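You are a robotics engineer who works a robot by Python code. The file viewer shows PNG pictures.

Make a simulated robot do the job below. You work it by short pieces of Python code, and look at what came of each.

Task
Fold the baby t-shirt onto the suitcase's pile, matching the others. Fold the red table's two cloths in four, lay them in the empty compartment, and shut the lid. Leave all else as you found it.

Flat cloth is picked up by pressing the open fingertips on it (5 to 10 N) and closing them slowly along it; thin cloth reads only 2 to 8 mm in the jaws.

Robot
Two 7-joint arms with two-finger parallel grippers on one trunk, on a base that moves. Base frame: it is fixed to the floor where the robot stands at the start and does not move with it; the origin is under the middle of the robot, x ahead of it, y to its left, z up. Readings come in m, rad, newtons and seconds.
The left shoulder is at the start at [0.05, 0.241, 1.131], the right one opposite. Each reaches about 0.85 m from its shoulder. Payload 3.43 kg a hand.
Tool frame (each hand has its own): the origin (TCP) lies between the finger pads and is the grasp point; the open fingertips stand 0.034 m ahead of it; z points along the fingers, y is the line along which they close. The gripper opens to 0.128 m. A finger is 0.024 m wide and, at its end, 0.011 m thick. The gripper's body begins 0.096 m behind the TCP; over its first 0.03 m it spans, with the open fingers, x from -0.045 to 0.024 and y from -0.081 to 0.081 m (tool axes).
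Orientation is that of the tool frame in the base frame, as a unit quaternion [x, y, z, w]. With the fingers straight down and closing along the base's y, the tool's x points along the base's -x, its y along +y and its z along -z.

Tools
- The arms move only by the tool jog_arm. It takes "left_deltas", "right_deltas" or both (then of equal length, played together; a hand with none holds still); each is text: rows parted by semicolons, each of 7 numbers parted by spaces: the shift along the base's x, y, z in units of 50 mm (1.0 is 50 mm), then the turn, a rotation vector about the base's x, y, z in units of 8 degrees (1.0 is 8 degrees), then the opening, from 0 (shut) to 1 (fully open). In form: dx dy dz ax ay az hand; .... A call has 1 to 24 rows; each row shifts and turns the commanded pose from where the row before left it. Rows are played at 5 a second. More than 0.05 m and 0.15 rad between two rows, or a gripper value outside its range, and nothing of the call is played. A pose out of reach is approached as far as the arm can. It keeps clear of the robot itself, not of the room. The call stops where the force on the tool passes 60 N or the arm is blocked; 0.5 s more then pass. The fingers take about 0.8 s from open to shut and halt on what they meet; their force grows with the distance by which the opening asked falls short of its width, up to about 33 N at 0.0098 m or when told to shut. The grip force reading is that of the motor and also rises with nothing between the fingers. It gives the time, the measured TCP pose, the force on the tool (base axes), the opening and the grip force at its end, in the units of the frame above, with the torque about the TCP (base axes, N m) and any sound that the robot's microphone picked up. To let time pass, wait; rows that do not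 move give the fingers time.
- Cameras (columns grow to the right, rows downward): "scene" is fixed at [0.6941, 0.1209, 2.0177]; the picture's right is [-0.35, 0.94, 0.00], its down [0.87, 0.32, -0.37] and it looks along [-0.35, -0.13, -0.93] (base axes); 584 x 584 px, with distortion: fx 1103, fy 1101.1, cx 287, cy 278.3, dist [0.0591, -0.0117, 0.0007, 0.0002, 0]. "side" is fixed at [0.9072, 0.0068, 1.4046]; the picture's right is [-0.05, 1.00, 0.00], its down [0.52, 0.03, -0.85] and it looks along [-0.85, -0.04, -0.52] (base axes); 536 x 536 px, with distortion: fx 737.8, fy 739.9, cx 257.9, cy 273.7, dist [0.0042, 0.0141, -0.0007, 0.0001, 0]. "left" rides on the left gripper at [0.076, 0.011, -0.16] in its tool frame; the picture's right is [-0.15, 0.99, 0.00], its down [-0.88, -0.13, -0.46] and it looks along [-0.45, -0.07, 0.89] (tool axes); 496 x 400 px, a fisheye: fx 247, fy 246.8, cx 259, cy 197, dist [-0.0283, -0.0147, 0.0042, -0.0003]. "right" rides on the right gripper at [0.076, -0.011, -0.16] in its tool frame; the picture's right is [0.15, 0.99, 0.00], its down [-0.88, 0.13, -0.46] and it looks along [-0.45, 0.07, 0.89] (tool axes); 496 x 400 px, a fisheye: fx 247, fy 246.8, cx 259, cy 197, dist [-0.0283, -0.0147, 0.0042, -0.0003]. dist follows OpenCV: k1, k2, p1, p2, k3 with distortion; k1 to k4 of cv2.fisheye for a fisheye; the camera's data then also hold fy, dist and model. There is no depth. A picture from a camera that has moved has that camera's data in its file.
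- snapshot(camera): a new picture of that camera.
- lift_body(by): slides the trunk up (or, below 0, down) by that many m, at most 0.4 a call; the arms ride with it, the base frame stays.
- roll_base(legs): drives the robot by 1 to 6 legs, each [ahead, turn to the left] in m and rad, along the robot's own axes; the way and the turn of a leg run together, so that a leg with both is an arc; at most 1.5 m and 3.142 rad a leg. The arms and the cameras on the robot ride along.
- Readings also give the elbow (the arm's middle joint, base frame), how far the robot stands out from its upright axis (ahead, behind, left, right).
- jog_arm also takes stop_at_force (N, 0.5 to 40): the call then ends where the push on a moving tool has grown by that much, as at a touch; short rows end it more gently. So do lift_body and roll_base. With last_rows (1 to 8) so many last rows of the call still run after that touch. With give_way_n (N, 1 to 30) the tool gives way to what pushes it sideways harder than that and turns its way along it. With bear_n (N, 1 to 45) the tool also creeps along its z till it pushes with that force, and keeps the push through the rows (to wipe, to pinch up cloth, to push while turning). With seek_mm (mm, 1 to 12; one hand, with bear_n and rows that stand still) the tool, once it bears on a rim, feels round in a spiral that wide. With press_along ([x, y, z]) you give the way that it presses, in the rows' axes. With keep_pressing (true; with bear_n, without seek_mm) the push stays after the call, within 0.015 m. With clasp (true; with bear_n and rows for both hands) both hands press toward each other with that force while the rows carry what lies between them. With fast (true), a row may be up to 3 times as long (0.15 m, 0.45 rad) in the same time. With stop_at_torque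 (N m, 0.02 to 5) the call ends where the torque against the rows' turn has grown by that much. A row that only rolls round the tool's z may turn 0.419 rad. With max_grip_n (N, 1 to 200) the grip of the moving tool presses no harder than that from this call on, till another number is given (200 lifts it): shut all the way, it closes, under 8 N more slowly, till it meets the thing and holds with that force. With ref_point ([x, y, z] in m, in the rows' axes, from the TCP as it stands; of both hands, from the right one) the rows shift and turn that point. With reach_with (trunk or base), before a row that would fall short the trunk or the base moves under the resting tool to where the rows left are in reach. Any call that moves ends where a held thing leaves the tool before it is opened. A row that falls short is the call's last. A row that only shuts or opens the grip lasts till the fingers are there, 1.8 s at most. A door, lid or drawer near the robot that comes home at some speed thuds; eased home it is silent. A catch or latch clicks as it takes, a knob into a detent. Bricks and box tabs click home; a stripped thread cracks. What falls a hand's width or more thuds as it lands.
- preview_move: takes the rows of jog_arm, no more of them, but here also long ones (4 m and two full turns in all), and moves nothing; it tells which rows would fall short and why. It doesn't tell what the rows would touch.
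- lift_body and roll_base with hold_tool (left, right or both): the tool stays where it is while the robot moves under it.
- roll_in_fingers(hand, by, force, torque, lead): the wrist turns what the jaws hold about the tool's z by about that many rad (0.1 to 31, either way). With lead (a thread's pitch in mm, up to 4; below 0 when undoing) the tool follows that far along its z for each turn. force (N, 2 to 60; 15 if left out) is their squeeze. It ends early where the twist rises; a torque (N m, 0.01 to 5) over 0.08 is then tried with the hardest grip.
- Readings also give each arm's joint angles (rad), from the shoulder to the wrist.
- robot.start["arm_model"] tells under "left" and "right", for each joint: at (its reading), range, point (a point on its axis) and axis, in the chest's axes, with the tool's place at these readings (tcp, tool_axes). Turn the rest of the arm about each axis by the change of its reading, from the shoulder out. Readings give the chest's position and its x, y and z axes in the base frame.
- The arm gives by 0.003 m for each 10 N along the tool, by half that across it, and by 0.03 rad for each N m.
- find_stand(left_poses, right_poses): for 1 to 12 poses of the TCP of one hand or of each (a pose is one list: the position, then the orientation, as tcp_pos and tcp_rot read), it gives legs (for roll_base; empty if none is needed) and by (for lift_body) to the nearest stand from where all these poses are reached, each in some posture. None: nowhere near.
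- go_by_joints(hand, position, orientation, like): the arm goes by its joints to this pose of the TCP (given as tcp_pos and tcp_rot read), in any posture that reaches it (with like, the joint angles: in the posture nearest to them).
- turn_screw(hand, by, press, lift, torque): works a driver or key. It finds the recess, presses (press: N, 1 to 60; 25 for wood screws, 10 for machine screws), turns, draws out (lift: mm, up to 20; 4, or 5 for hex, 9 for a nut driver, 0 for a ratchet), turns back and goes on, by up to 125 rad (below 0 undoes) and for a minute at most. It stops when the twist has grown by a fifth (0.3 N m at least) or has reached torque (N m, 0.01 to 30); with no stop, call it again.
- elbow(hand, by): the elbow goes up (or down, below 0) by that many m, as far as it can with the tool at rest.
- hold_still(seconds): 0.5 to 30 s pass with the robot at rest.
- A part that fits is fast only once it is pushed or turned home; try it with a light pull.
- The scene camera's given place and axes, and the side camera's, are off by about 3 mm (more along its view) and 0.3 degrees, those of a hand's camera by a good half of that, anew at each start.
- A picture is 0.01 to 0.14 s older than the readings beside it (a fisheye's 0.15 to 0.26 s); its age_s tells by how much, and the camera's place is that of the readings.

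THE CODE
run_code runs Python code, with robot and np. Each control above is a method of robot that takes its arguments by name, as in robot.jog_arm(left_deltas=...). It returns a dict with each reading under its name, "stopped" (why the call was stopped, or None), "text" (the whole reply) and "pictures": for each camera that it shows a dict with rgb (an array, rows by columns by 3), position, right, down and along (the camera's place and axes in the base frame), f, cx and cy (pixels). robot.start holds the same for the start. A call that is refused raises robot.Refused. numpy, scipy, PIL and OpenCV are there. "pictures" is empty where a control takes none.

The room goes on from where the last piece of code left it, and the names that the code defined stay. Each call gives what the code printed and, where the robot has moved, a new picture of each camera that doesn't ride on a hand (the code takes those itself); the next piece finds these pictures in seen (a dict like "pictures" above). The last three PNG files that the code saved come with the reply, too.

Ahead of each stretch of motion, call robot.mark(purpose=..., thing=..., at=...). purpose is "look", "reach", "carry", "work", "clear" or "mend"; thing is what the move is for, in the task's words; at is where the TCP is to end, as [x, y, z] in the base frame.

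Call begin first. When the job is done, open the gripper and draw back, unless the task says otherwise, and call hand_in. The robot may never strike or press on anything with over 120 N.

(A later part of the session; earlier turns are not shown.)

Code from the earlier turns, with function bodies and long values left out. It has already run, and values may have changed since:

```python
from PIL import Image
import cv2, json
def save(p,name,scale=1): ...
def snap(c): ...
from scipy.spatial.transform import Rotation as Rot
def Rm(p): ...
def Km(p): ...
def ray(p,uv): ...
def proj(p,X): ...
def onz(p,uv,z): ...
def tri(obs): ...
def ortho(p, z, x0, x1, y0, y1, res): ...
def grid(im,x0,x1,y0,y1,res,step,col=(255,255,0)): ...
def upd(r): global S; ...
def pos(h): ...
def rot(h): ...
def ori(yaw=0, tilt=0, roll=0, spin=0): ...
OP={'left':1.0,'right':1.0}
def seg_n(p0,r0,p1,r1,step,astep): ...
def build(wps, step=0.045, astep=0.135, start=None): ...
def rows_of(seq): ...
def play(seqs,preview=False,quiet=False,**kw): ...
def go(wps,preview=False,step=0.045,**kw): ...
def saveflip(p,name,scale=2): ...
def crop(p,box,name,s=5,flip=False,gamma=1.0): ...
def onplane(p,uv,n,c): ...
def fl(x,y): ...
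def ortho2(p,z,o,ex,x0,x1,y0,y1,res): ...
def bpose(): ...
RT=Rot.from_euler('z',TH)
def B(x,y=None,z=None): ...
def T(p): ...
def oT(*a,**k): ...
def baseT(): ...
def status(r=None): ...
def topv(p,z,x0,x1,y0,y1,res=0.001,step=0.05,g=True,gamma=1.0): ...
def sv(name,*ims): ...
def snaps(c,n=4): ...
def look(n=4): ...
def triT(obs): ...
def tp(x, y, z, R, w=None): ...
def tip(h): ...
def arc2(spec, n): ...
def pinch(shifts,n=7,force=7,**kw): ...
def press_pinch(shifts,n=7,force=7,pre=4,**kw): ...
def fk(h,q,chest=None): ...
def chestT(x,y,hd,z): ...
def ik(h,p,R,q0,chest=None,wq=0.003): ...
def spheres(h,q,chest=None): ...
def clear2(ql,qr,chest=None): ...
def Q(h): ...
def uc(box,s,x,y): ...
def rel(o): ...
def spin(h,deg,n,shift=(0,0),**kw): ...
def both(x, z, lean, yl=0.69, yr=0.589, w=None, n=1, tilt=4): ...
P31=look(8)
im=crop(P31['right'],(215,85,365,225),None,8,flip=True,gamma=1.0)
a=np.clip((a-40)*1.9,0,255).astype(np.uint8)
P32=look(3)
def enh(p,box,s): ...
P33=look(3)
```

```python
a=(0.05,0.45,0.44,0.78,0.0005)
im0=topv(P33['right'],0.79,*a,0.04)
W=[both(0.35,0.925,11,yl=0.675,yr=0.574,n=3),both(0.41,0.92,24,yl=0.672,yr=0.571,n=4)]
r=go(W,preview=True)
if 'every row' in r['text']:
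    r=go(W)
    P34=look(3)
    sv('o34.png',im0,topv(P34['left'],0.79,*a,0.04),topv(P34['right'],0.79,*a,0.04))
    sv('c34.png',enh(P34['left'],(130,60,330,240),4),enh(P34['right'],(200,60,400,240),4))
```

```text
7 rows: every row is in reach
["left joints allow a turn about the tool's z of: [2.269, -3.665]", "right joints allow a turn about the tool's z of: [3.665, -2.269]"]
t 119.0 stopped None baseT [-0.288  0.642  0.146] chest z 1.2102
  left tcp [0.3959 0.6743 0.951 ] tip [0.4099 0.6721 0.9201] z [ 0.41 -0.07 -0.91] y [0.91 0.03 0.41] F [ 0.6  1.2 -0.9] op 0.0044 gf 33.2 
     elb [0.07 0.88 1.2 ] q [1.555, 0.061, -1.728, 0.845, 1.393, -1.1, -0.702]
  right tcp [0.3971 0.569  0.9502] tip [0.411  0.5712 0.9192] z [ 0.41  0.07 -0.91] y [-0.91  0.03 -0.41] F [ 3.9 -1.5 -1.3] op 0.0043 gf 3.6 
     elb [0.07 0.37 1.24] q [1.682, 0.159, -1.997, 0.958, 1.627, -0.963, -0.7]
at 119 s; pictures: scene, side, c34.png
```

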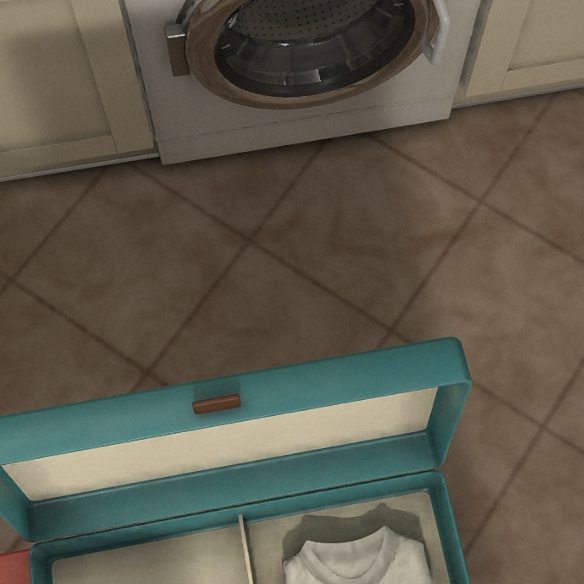

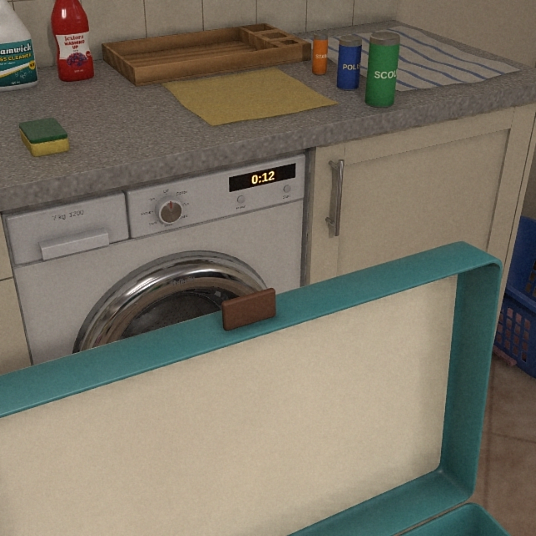

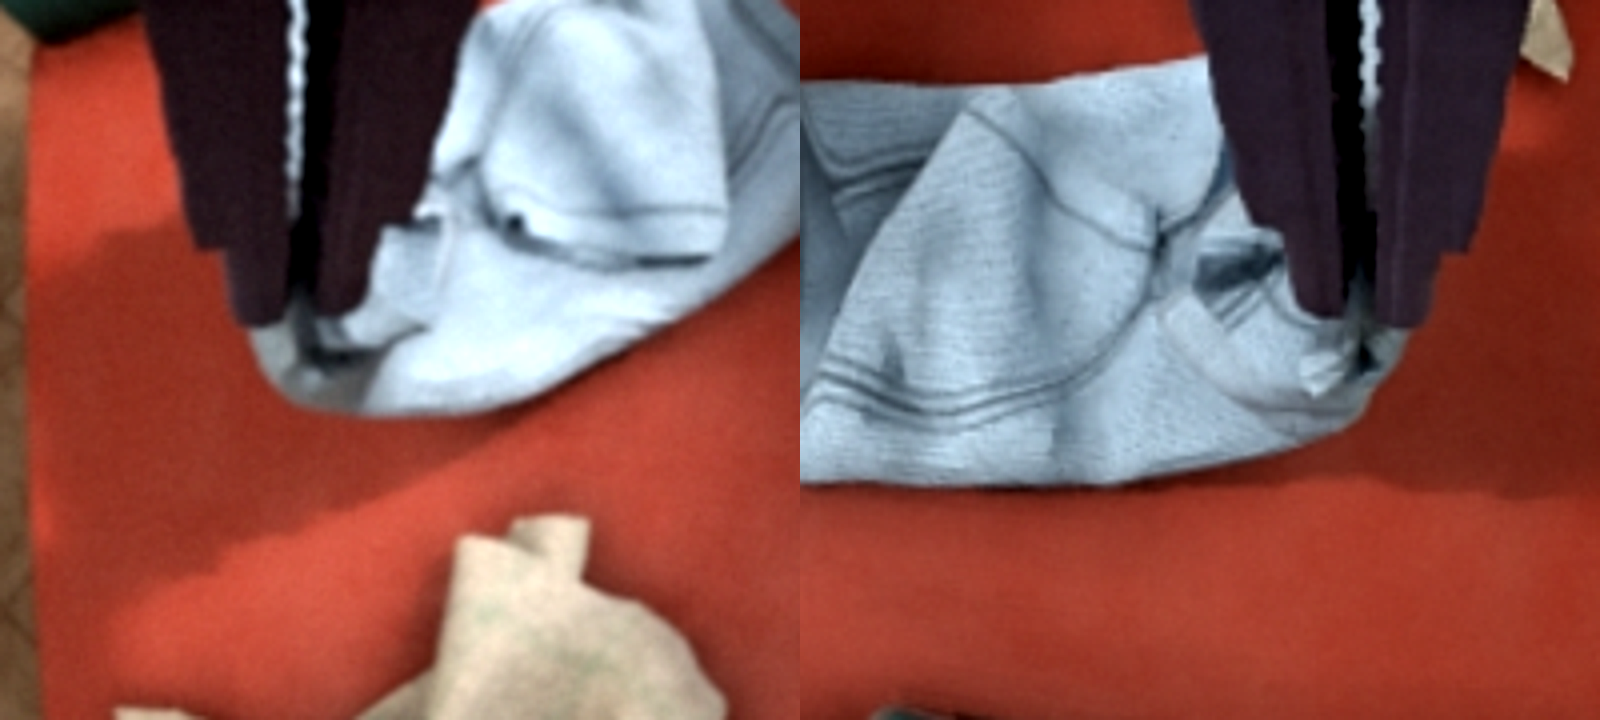

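View /workdir/runs/start0/o34.png

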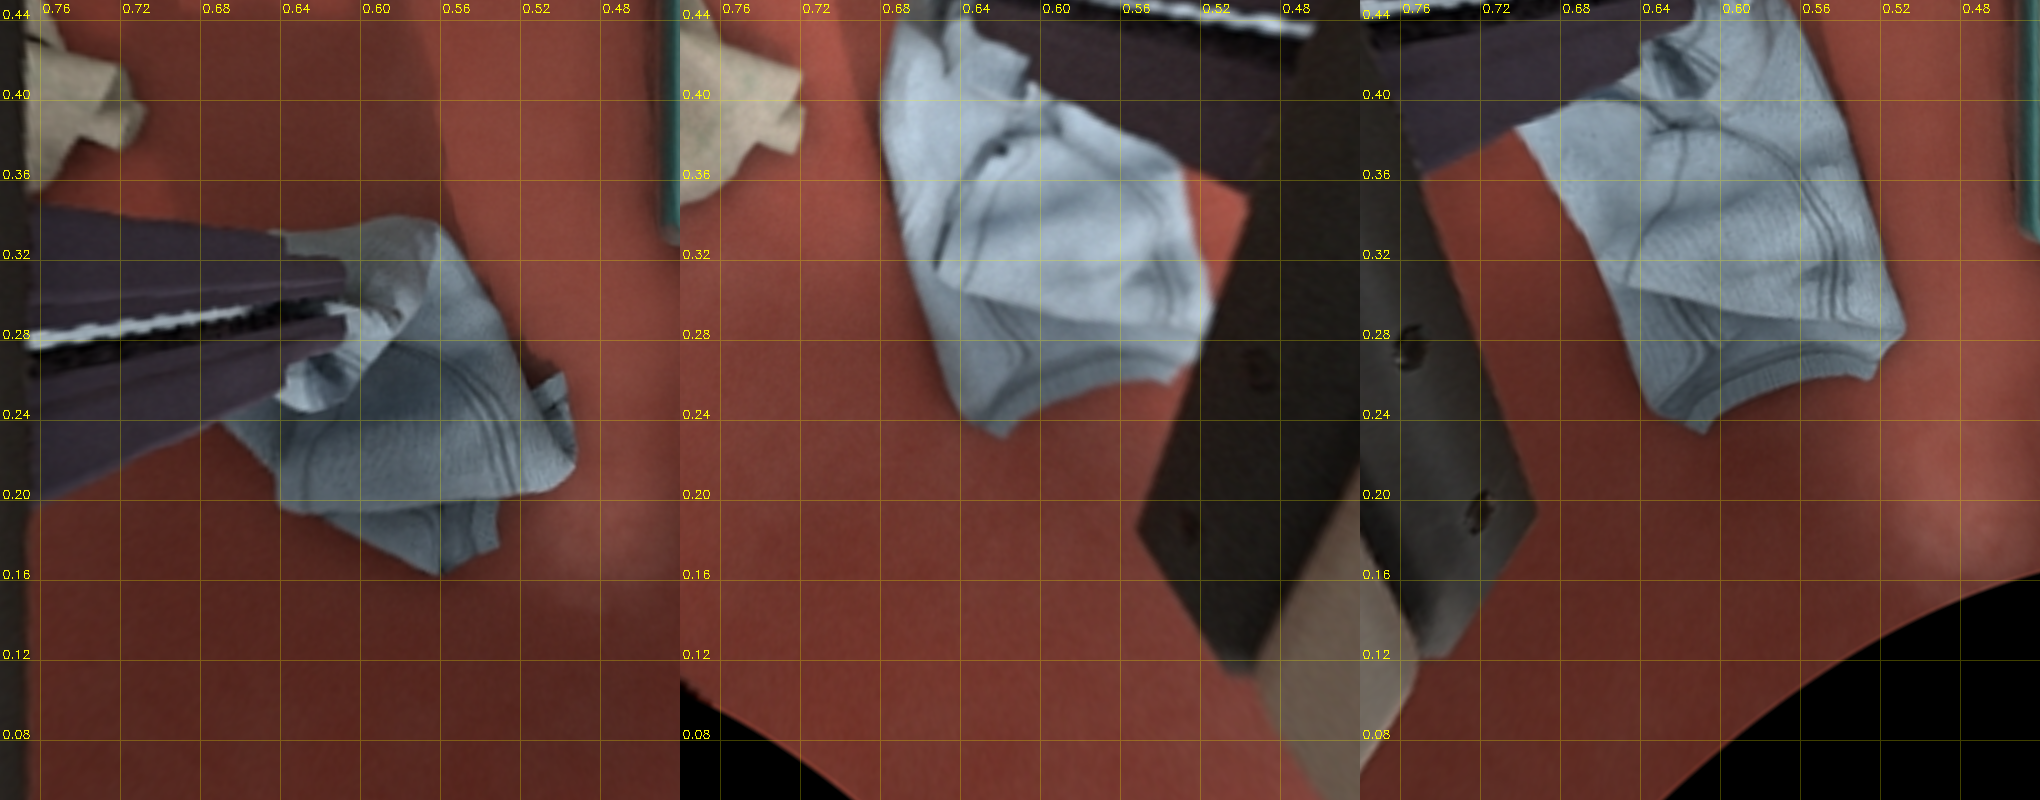

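```python
def tri_ortho(pl,pr,xl,xr,z=0.79):
    return triT([(pl,proj(pl,B(xl[0],xl[1],z))[0]),(pr,proj(pr,B(xr[0],xr[1],z))[0])])
def px(x,y,off): return (0.45-y*0.0005,0.78-(x-off)*0.0005)
print('collar L',tri_ortho(P34['left'],P34['right'],px(1002,436,680),px(1704,432,1360)))
print('collar R',tri_ortho(P34['left'],P34['right'],px(1170,382,680),px(1872,379,1360)))
print('shoulder L',tri_ortho(P34['left'],P34['right'],px(963,412,680),px(1650,408,1360)))
print('cuff tip',tri_ortho(P34['left'],P34['right'],px(937,272,680),px(1615,280,1360)))
```

```text
collar L (array([0.2286, 0.6133, 0.7775]), [[0.5, -0.3], [0.5, 0.3]])
collar R (array([0.2564, 0.5258, 0.7774]), [[0.4, -0.2], [0.5, 0.2]])
shoulder L (array([0.2438, 0.6371, 0.7862]), [[0.6, -0.3], [0.6, 0.3]])
cuff tip (array([0.3121, 0.6518, 0.7911]), [[-1.4, 0.5], [-1.3, -0.5]])
at 119 s; pictures: none, as the robot has not moved
```

```python
def pair(cx,cy,z,ang,lean,half=0.0505,w=None,n=1,tilt=4):
    b=np.array([-np.sin(np.radians(ang)),np.cos(np.radians(ang))])
    return {'left':tp(cx+half*b[0],cy+half*b[1],z,oT(-90+ang,tilt,lean),w),'right':tp(cx-half*b[0],cy-half*b[1],z,oT(90+ang,tilt,-lean),w),'n':n}
W=[pair(0.385,0.607,0.895,12,24,n=3),pair(0.352,0.594,0.868,17,23,n=2),pair(0.322,0.585,0.838,17.4,22,n=2),pair(0.306,0.58,0.812,17.4,20,n=2)]
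r=go(W,preview=True)
if 'every row' in r['text']:
    robot.mark(purpose='mend',thing='baby t-shirt',at=B(0.28,0.625,0.844).tolist())
    r=go(W); print(clear2(Q('left'),Q('right')))
    P35=look(3)
    a=(0.18,0.48,0.46,0.74,0.0004)
    sv('o35.png',topv(P35['left'],0.792,*a,0.02),topv(P35['right'],0.792,*a,0.02))
```

```text
9 rows: every row is in reach
["left joints allow a turn about the tool's z of: [2.967, -3.665]", "right joints allow a turn about the tool's z of: [3.84, -2.094]"]
t 122.1 stopped None baseT [-0.288  0.642  0.146] chest z 1.211
  left tcp [0.279  0.6264 0.8437] tip [0.2907 0.6276 0.8118] z [ 0.34  0.04 -0.94] y [0.89 0.31 0.34] F [ 0.6  1.3 -0.3] op 0.0044 gf 32.6 
     elb [0.07 0.87 1.16] q [1.44, 0.017, -1.881, 1.169, 1.201, -1.15, 0.051]
  right tcp [0.3098 0.5256 0.8445] tip [0.3204 0.5313 0.8127] z [ 0.31  0.17 -0.93] y [-0.9  -0.25 -0.35] F [ 3.4 -1.9  0.6] op 0.0043 gf 3.8 
     elb [0.05 0.29 1.2 ] q [1.58, 0.424, -2.079, 1.349, 1.496, -0.756, -0.829]
(0.022, (14, 14))
at 122 s; pictures: scene, side, o35.png
```

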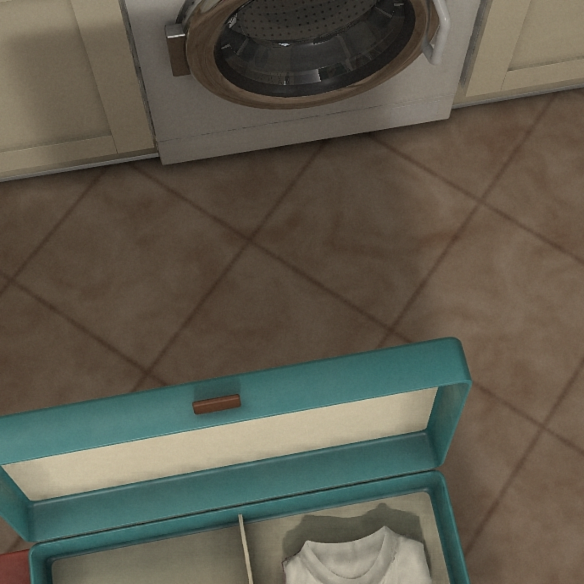

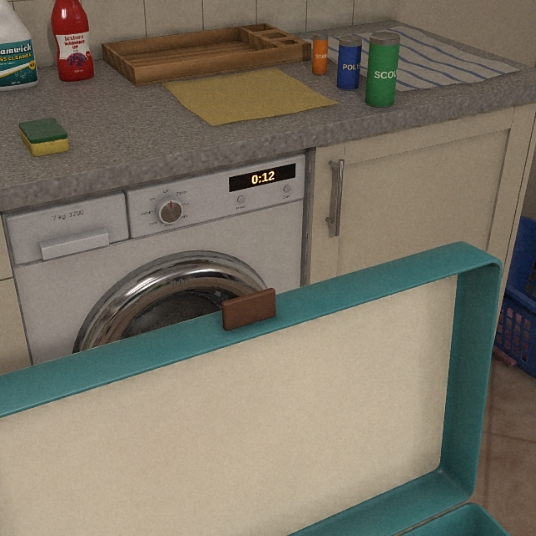

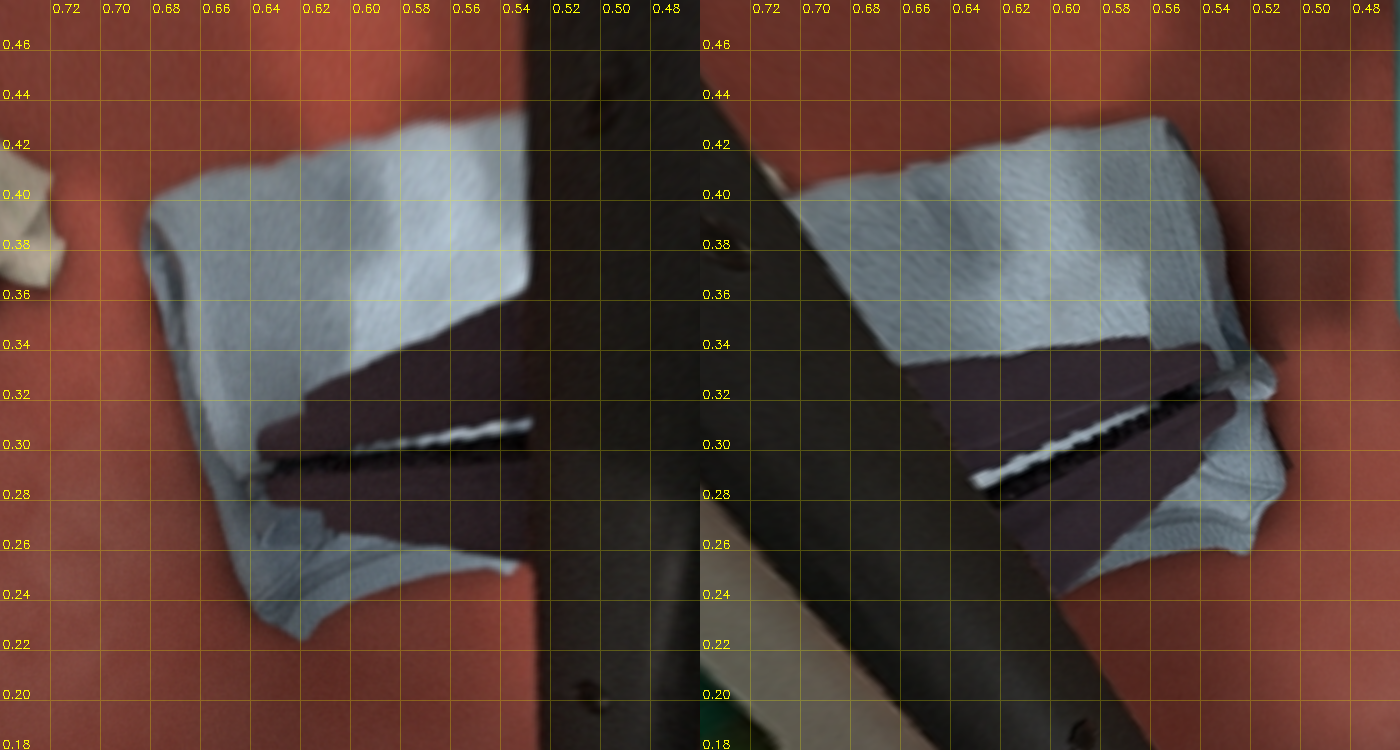

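```python
av=np.array([np.cos(np.radians(17.4)),np.sin(np.radians(17.4))]); c=np.array([0.306,0.58])
def pa(d,z,lean,**k): 
    q=c-av*d; return pair(q[0],q[1],z,17.4,lean,**k)
W=[pa(0.002,0.811,20,w=0.022,n=2),pa(0.016,0.816,20,w=0.036,n=2),pa(0.04,0.828,18,w=0.036,n=2),
   {'left':tp(0.26,0.64,0.87,oT(-55,3,8),0.06),'right':tp(0.24,0.46,0.88,oT(100,4,-12),0.04)},
   {'left':tp(0.295,0.595,0.87,oT(10,3),0.09),'right':tp(0.08,0.36,0.90,oT(90,4,-12),0.05)}]
r=go(W,preview=True)
if 'every row' in r['text']:
    robot.mark(purpose='mend',thing='baby t-shirt',at=B(0.309,0.581,0.824).tolist())
    r=go(W)
    P36=look(3)
    a=(0.18,0.48,0.46,0.74,0.0004)
    sv('o36.png',topv(P36['left'],0.795,*a,0.02),enh(P36['left'],(130,60,380,247),4)[:750].copy() if False else topv(P36['left'],0.783,*a,0.02))
```

```text
18 rows: every row is in reach
["left joints allow a turn about the tool's z of: [3.84, -1.92]", "right joints allow a turn about the tool's z of: [3.491, -2.443]"]
t 128.4 stopped None baseT [-0.288  0.642  0.146] chest z 1.2092
  left tcp [0.2946 0.5953 0.9041] tip [0.2963 0.5955 0.8701] z [ 0.05  0.01 -1.  ] y [-0.18  0.98 -0.  ] F [0.3 0.2 0. ] op 0.0895 gf 0.1 
     elb [0.05 0.79 1.17] q [1.45, -0.255, -1.614, 0.513, 1.489, -1.431, 0.948]
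  right tcp [0.0734 0.3584 0.9323] tip [0.0805 0.3608 0.8991] z [ 0.21  0.07 -0.98] y [-0.98  0.01 -0.21] F [ 3.  -1.7  0. ] op 0.0504 gf 0.0 
     elb [-0.14  0.1   1.23] q [1.969, 1.325, -2.194, 2.358, 1.316, -1.171, -0.494]
at 128 s; pictures: scene, side, o36.png
```

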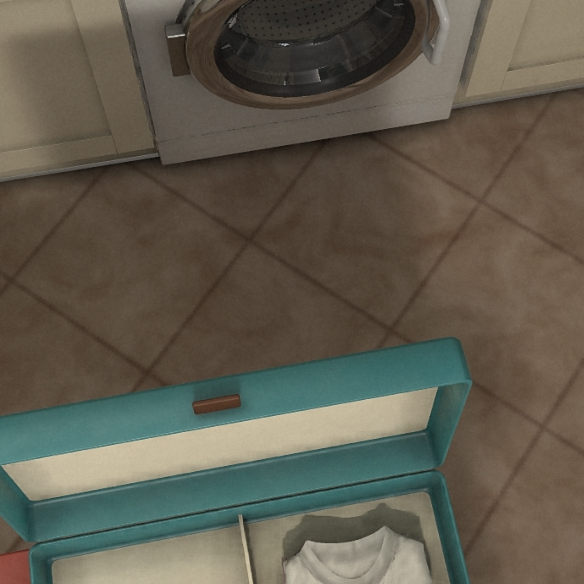

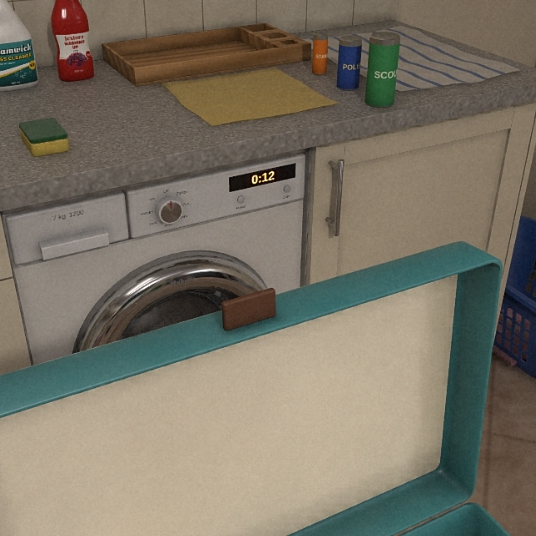

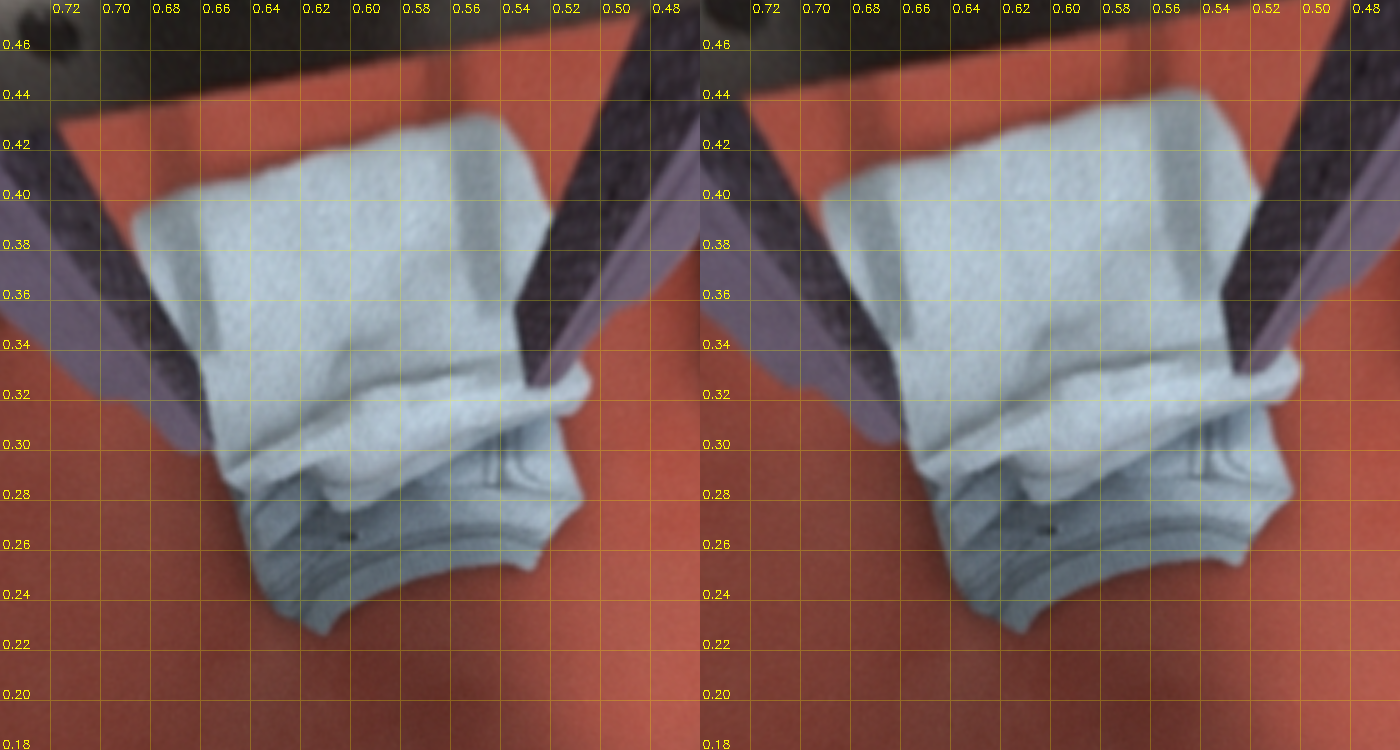

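```python
P36=look(10)
im=np.array(crop(P36['left'],(170,120,340,260),None,7,flip=True)).astype(np.float32)
im=im+1.2*(im-cv2.GaussianBlur(im,(0,0),10))
Image.fromarray(np.clip((im-40)*1.35,0,255).astype(np.uint8)).save('c36.png')
```

```text
at 128 s; pictures: c36.png
```

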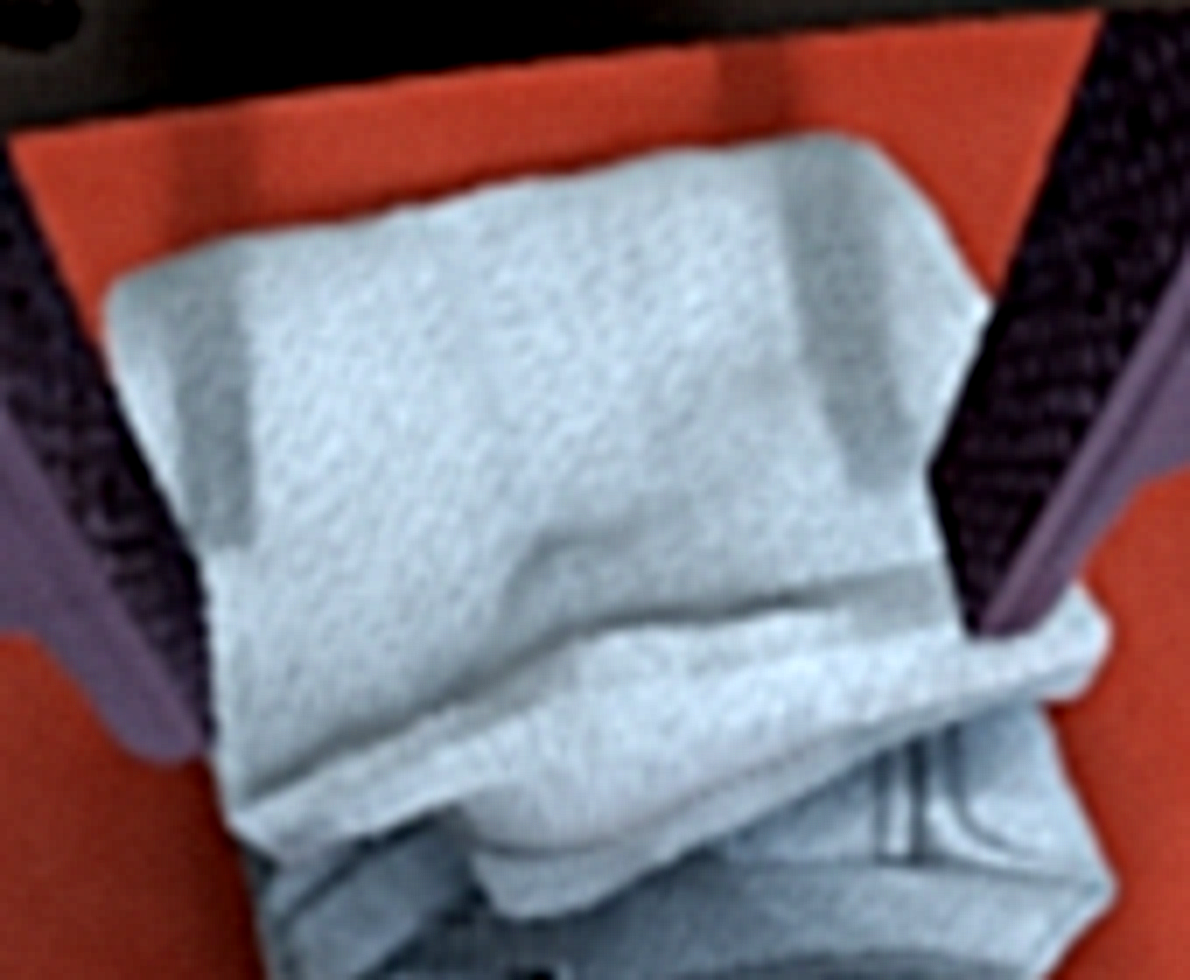

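```python
R1=oT(17.4,14)
W=[{'left':tp(0.338,0.593,0.84,R1,0.09)},{'left':tp(0.340,0.593,0.80,R1,0.09),'n':2}]
r=go(W+[{'left':tp(0.34,0.593,0.79,R1,0.09)},{'left':tp(0.02,0.635,0.79,oT(0,14),0.09)}],preview=True)
if 'every row' in r['text']:
    robot.mark(purpose='mend',thing='baby t-shirt',at=B(0.01,0.635,0.825).tolist())
    go(W,quiet=True)
    r=go([{'left':(None,None,None),'n':4}],bear_n=5)
    t0=tip('left')
    P37=look(2)
    r=go([{'left':tp(0.24,0.607,t0[2],oT(10,14)),'n':6},{'left':tp(0.11,0.635,t0[2],oT(0,14)),'n':7}],bear_n=5)
    P38=look(3)
    sv('o38.png',topv(P37['left'],0.795,0.18,0.48,0.46,0.74,0.0004,0.02),topv(P38['left'],0.795,-0.05,0.25,0.50,0.78,0.0004,0.02))
```

```text
13 rows: left hand would fall short: row 2, 3, 4, 5 (row 2: the arm would meet the robot's body; short by 0.021 m and 0.105 rad; another posture of the arm reaches the last pose; with reach_with the robot looks for a place from which the rows are in reach)
at 128 s; pictures: scene, side
```

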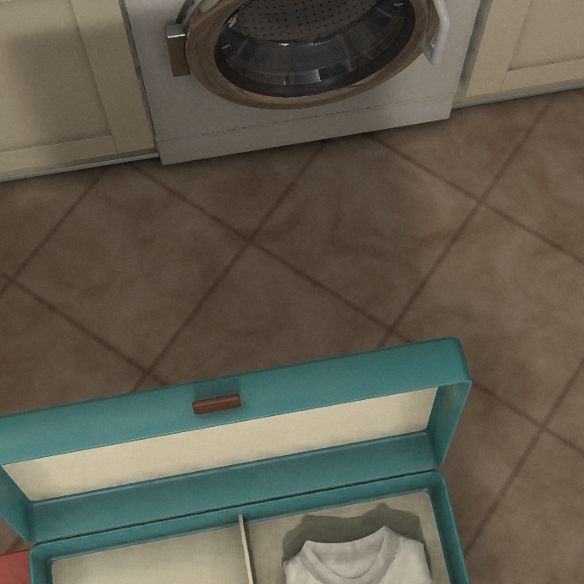

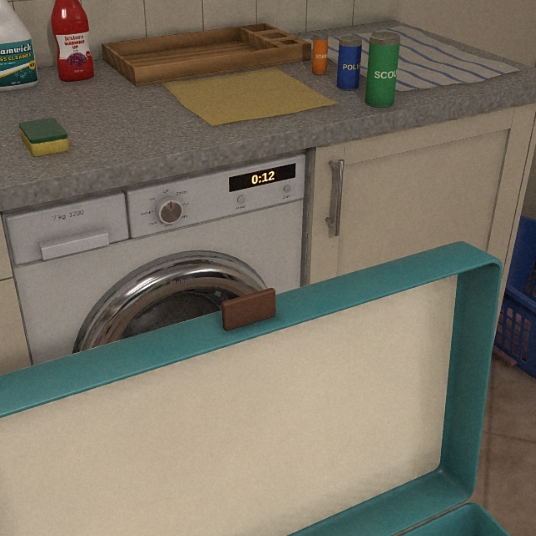

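```python
for tl_ in (19,24,28):
    R1=oT(17.4,tl_)
    W=[{'left':tp(0.340,0.593,0.84,R1,0.09)},{'left':tp(0.343,0.594,0.803,R1,0.09),'n':2}]
    r=go(W+[{'left':tp(0.343,0.594,0.79,R1,0.09)},{'left':tp(0.02,0.635,0.79,oT(0,tl_),0.09)}],preview=True)
    if 'every row' in r['text']: break
if 'every row' in r['text']:
    robot.mark(purpose='mend',thing='baby t-shirt',at=B(0.01,0.635,0.825).tolist())
    go(W,quiet=True)
    r=go([{'left':(None,None,None),'n':4}],bear_n=5)
    t0=tip('left')
    P37=look(2)
    r=go([{'left':tp(0.24,0.607,t0[2],oT(10,tl_)),'n':6},{'left':tp(0.12,0.635,t0[2],oT(0,tl_)),'n':7}],bear_n=5)
    P38=look(3)
    sv('o38.png',topv(P37['left'],0.795,0.18,0.48,0.46,0.74,0.0004,0.02),topv(P38['left'],0.795,-0.05,0.25,0.50,0.78,0.0004,0.02))
```

```text
14 rows: left hand would fall short: row 4, 5, 6 (row 4: the arm would meet the robot's body; short by 0.013 m and 0.0 rad; another posture of the arm reaches the last pose; with reach_with the robot looks for a place from which the rows are in reach)
14 rows: left hand would fall short: row 5, 6, 14 (row 5: the arm would meet the robot's body; short by 0.004 m and 0.0 rad; another posture of the arm reaches the last pose; with reach_with the robot looks for a place from which the rows are in reach)
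15 rows: every row is in reach
["left joints allow a turn about the tool's z of: [2.269, -1.571]"]
["left joints allow a turn about the tool's z of: [0.349, -1.571]"]
t 131.2 stopped None baseT [-0.289  0.642  0.146] chest z 1.21
  left tcp [0.3312 0.5896 0.8281] tip [0.3466 0.5943 0.7981] z [ 0.45  0.14 -0.88] y [-0.3   0.95 -0.  ] F [-1.3  1.   2.9] op 0.0895 gf 0.0 
     elb [0.04 0.77 1.14] q [1.332, -0.3, -1.913, 0.625, 1.133, -1.117, 1.452]
  right tcp [0.0731 0.3584 0.9324] tip [0.0801 0.3608 0.8992] z [ 0.21  0.07 -0.98] y [-0.98  0.01 -0.21] F [ 2.9 -1.9  0. ] op 0.0504 gf 0.1 
     elb [-0.14  0.1   1.24] q [1.967, 1.323, -2.194, 2.356, 1.314, -1.169, -0.492]
["left joints allow a turn about the tool's z of: [2.443, -2.094]"]
t 134.2 stopped None baseT [-0.288  0.642  0.146] chest z 1.21
  left tcp [0.1214 0.6336 0.8237] tip [0.1387 0.6331 0.7944] z [ 0.51 -0.02 -0.86] y [-0.    1.   -0.02] F [ 7.3 -0.3 35.6] op 0.0895 gf 0.0 
     elb [0.06 0.91 1.15] q [1.389, 0.129, -2.028, 1.89, 0.703, -1.367, 2.025]
  right tcp [0.0726 0.3581 0.933 ] tip [0.0797 0.3604 0.8998] z [ 0.21  0.07 -0.98] y [-0.98  0.01 -0.21] F [ 3.4 -2.1  0.3] op 0.0504 gf 0.1 
     elb [-0.14  0.1   1.24] q [1.967, 1.323, -2.194, 2.354, 1.316, -1.169, -0.496]
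at 134 s; pictures: scene, side, o38.png
```

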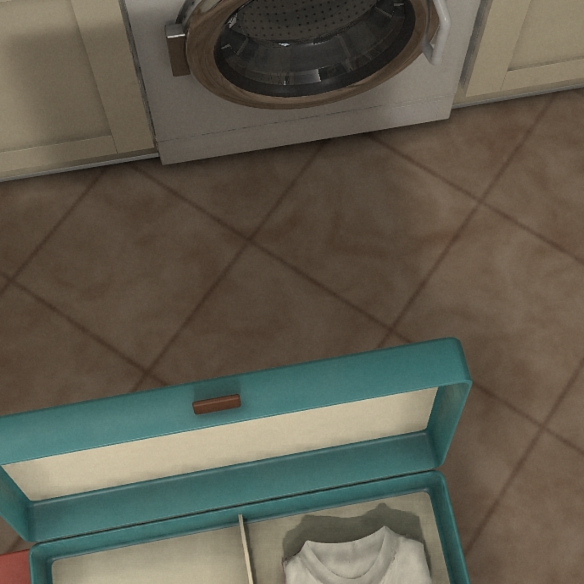

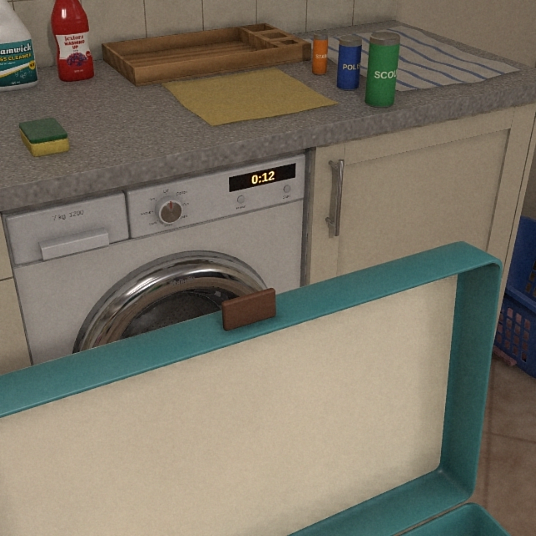

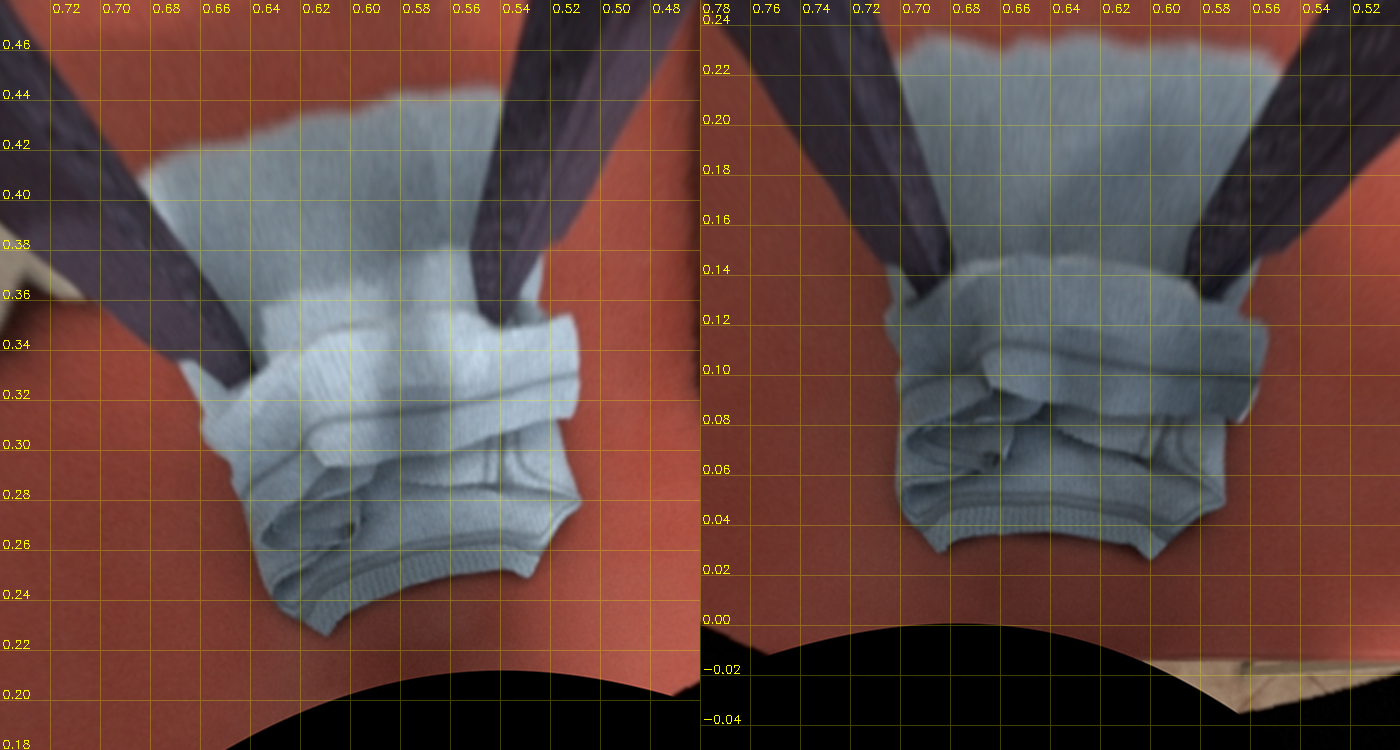

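```python
def rel_move(h,d,n=1,w=None,dR=None,**kw):
    p=pos(h);R=rot(h);o=OP[h];seq=[(p,R,o)]
    o1=o if w is None else w/0.128
    for i in range(1,n+1):
        Ri=R if dR is None else Rot.from_rotvec(dR.as_rotvec()*i/n)*R
        seq.append((p+RT.apply(d)*i/n,Ri,o+(o1-o)*i/n))
    return play({h:seq},**kw)
r=rel_move('left',(0,0,0.012),2)
```

```text
["left joints allow a turn about the tool's z of: [2.618, -2.094]"]
t 134.9 stopped None baseT [-0.289  0.642  0.146] chest z 1.2096
  left tcp [0.1168 0.6355 0.8253] tip [0.1335 0.6352 0.7956] z [ 0.49 -0.01 -0.87] y [ 0.    1.   -0.01] F [ 2.9 -0.6 13.8] op 0.0897 gf 0.4 
     elb [0.06 0.91 1.15] q [1.396, 0.138, -2.019, 1.904, 0.731, -1.37, 2.011]
  right tcp [0.0733 0.3581 0.9328] tip [0.0803 0.3606 0.8996] z [ 0.21  0.07 -0.98] y [-0.98  0.01 -0.21] F [ 3.4 -2.4  0.2] op 0.0504 gf 0.0 
     elb [-0.14  0.1   1.23] q [1.969, 1.323, -2.192, 2.356, 1.318, -1.171, -0.496]
at 135 s; pictures: scene, side
```

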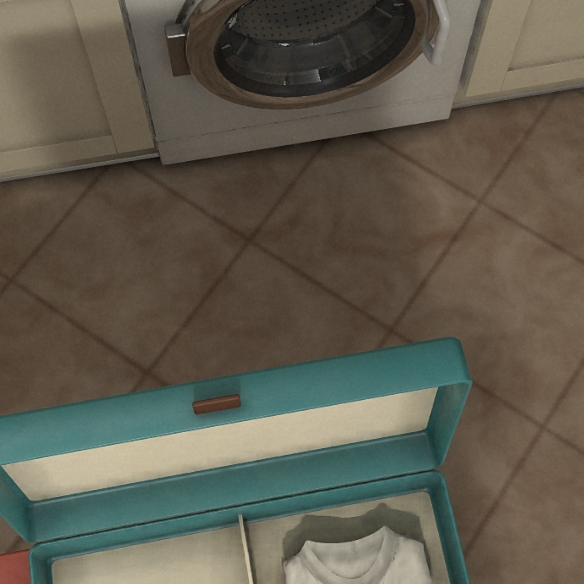

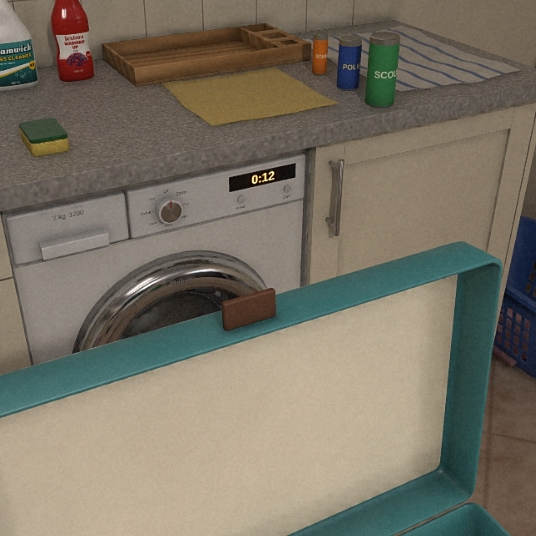

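```python
t0=tip('left')
W=[{'left':tp(t0[0]-0.01,0.637,t0[2]+0.0045,oT(0,27)),'n':1},{'left':tp(0.062,0.64,t0[2]+0.002,oT(0,12)),'n':5}]
r=go(W)
P39=look(3)
sv('o39.png',topv(P39['left'],0.79,-0.10,0.2,0.50,0.78,0.0004,0.02))
saveflip(P39['left'],'l39.png')
```

```text
["left joints allow a turn about the tool's z of: [5.061, -2.094]"]
t 136.6 stopped None baseT [-0.288  0.642  0.146] chest z 1.2106
  left tcp [0.0536 0.6412 0.8271] tip [0.0602 0.6414 0.7937] z [ 0.19  0.01 -0.98] y [0.   1.   0.01] F [2.2 0.4 7.4] op 0.0895 gf 0.0 
     elb [0.06 0.92 1.15] q [1.396, 0.18, -1.927, 1.939, 1.068, -1.342, 1.878]
  right tcp [0.0737 0.3581 0.933 ] tip [0.0808 0.3605 0.8998] z [ 0.21  0.07 -0.98] y [-0.98  0.01 -0.21] F [ 3.4 -1.9  0.8] op 0.0504 gf 0.1 
     elb [-0.14  0.1   1.24] q [1.967, 1.323, -2.194, 2.354, 1.314, -1.169, -0.494]
at 137 s; pictures: scene, side, o39.png, l39.png
```

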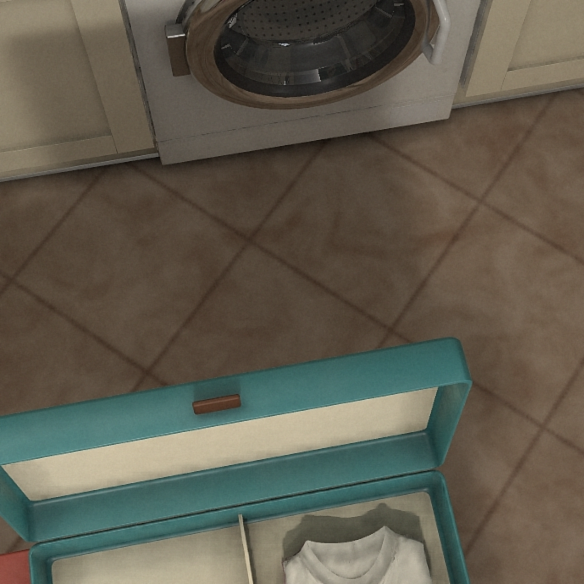

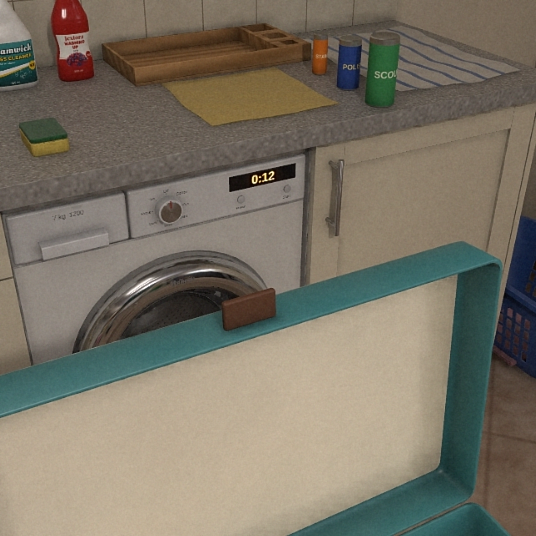

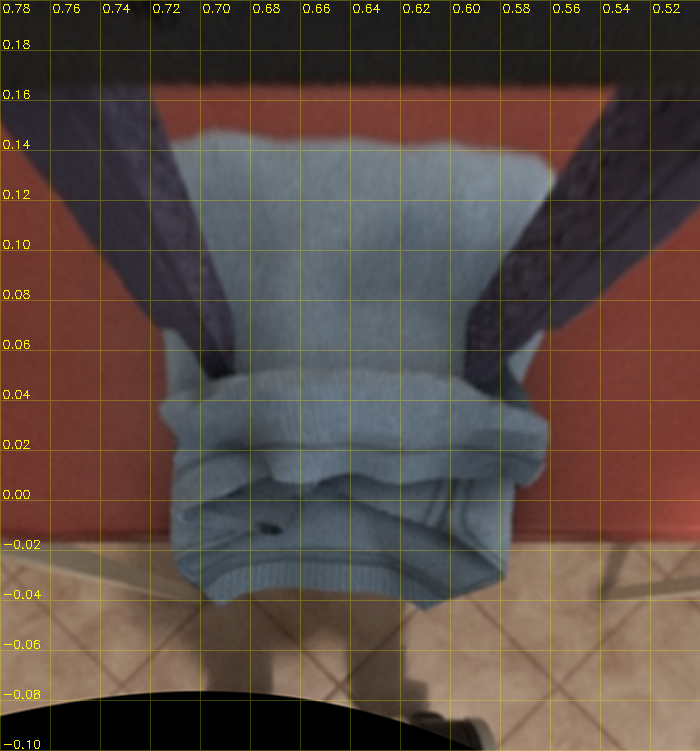

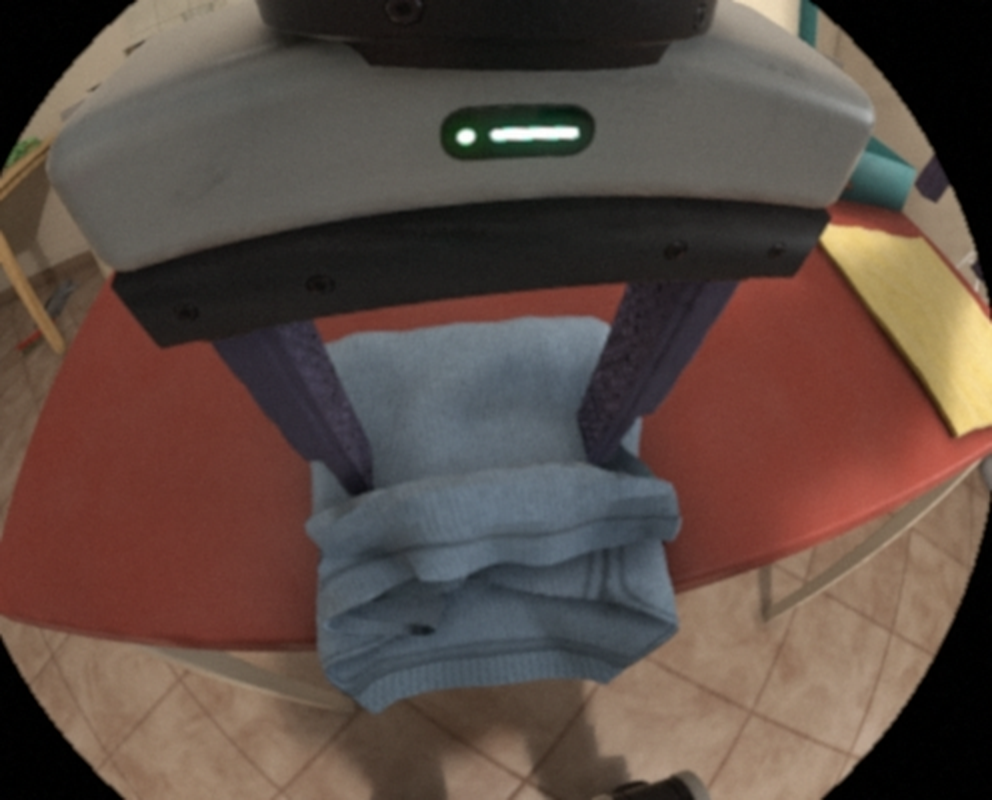

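```python
W=[{'left':tp(0.058,0.641,0.8075,oT(0,12)),'n':2},{'left':tp(0.01,0.641,0.8055,oT(0,6)),'n':5},{'left':tp(0.0,0.641,0.815,oT(0,4)),'n':1},{'left':tp(0.02,0.645,0.865,oT(0,4),0.11),'n':2}]
r=go(W)
P40=look(3)
sv('o40.png',topv(P40['left'],0.79,-0.10,0.2,0.50,0.78,0.0004,0.02))
saveflip(P40['left'],'l40.png')
```

```text
["left joints allow a turn about the tool's z of: [4.887, -1.396]"]
t 139.4 stopped None baseT [-0.288  0.642  0.146] chest z 1.2097
  left tcp [0.016  0.6462 0.8958] tip [0.0181 0.6464 0.8619] z [ 0.06  0.01 -1.  ] y [-0.    1.    0.01] F [ 0.9 -0.4 -0.8] op 0.1095 gf 0.0 
     elb [0.07 0.93 1.18] q [1.491, 0.225, -1.773, 2.066, 1.335, -1.442, 1.866]
  right tcp [0.0738 0.3581 0.9327] tip [0.0809 0.3606 0.8995] z [ 0.21  0.07 -0.98] y [-0.98  0.01 -0.21] F [ 4.  -1.6  0.7] op 0.0504 gf 0.1 
     elb [-0.14  0.1   1.23] q [1.969, 1.323, -2.192, 2.356, 1.318, -1.171, -0.496]
at 139 s; pictures: scene, side, o40.png, l40.png
```

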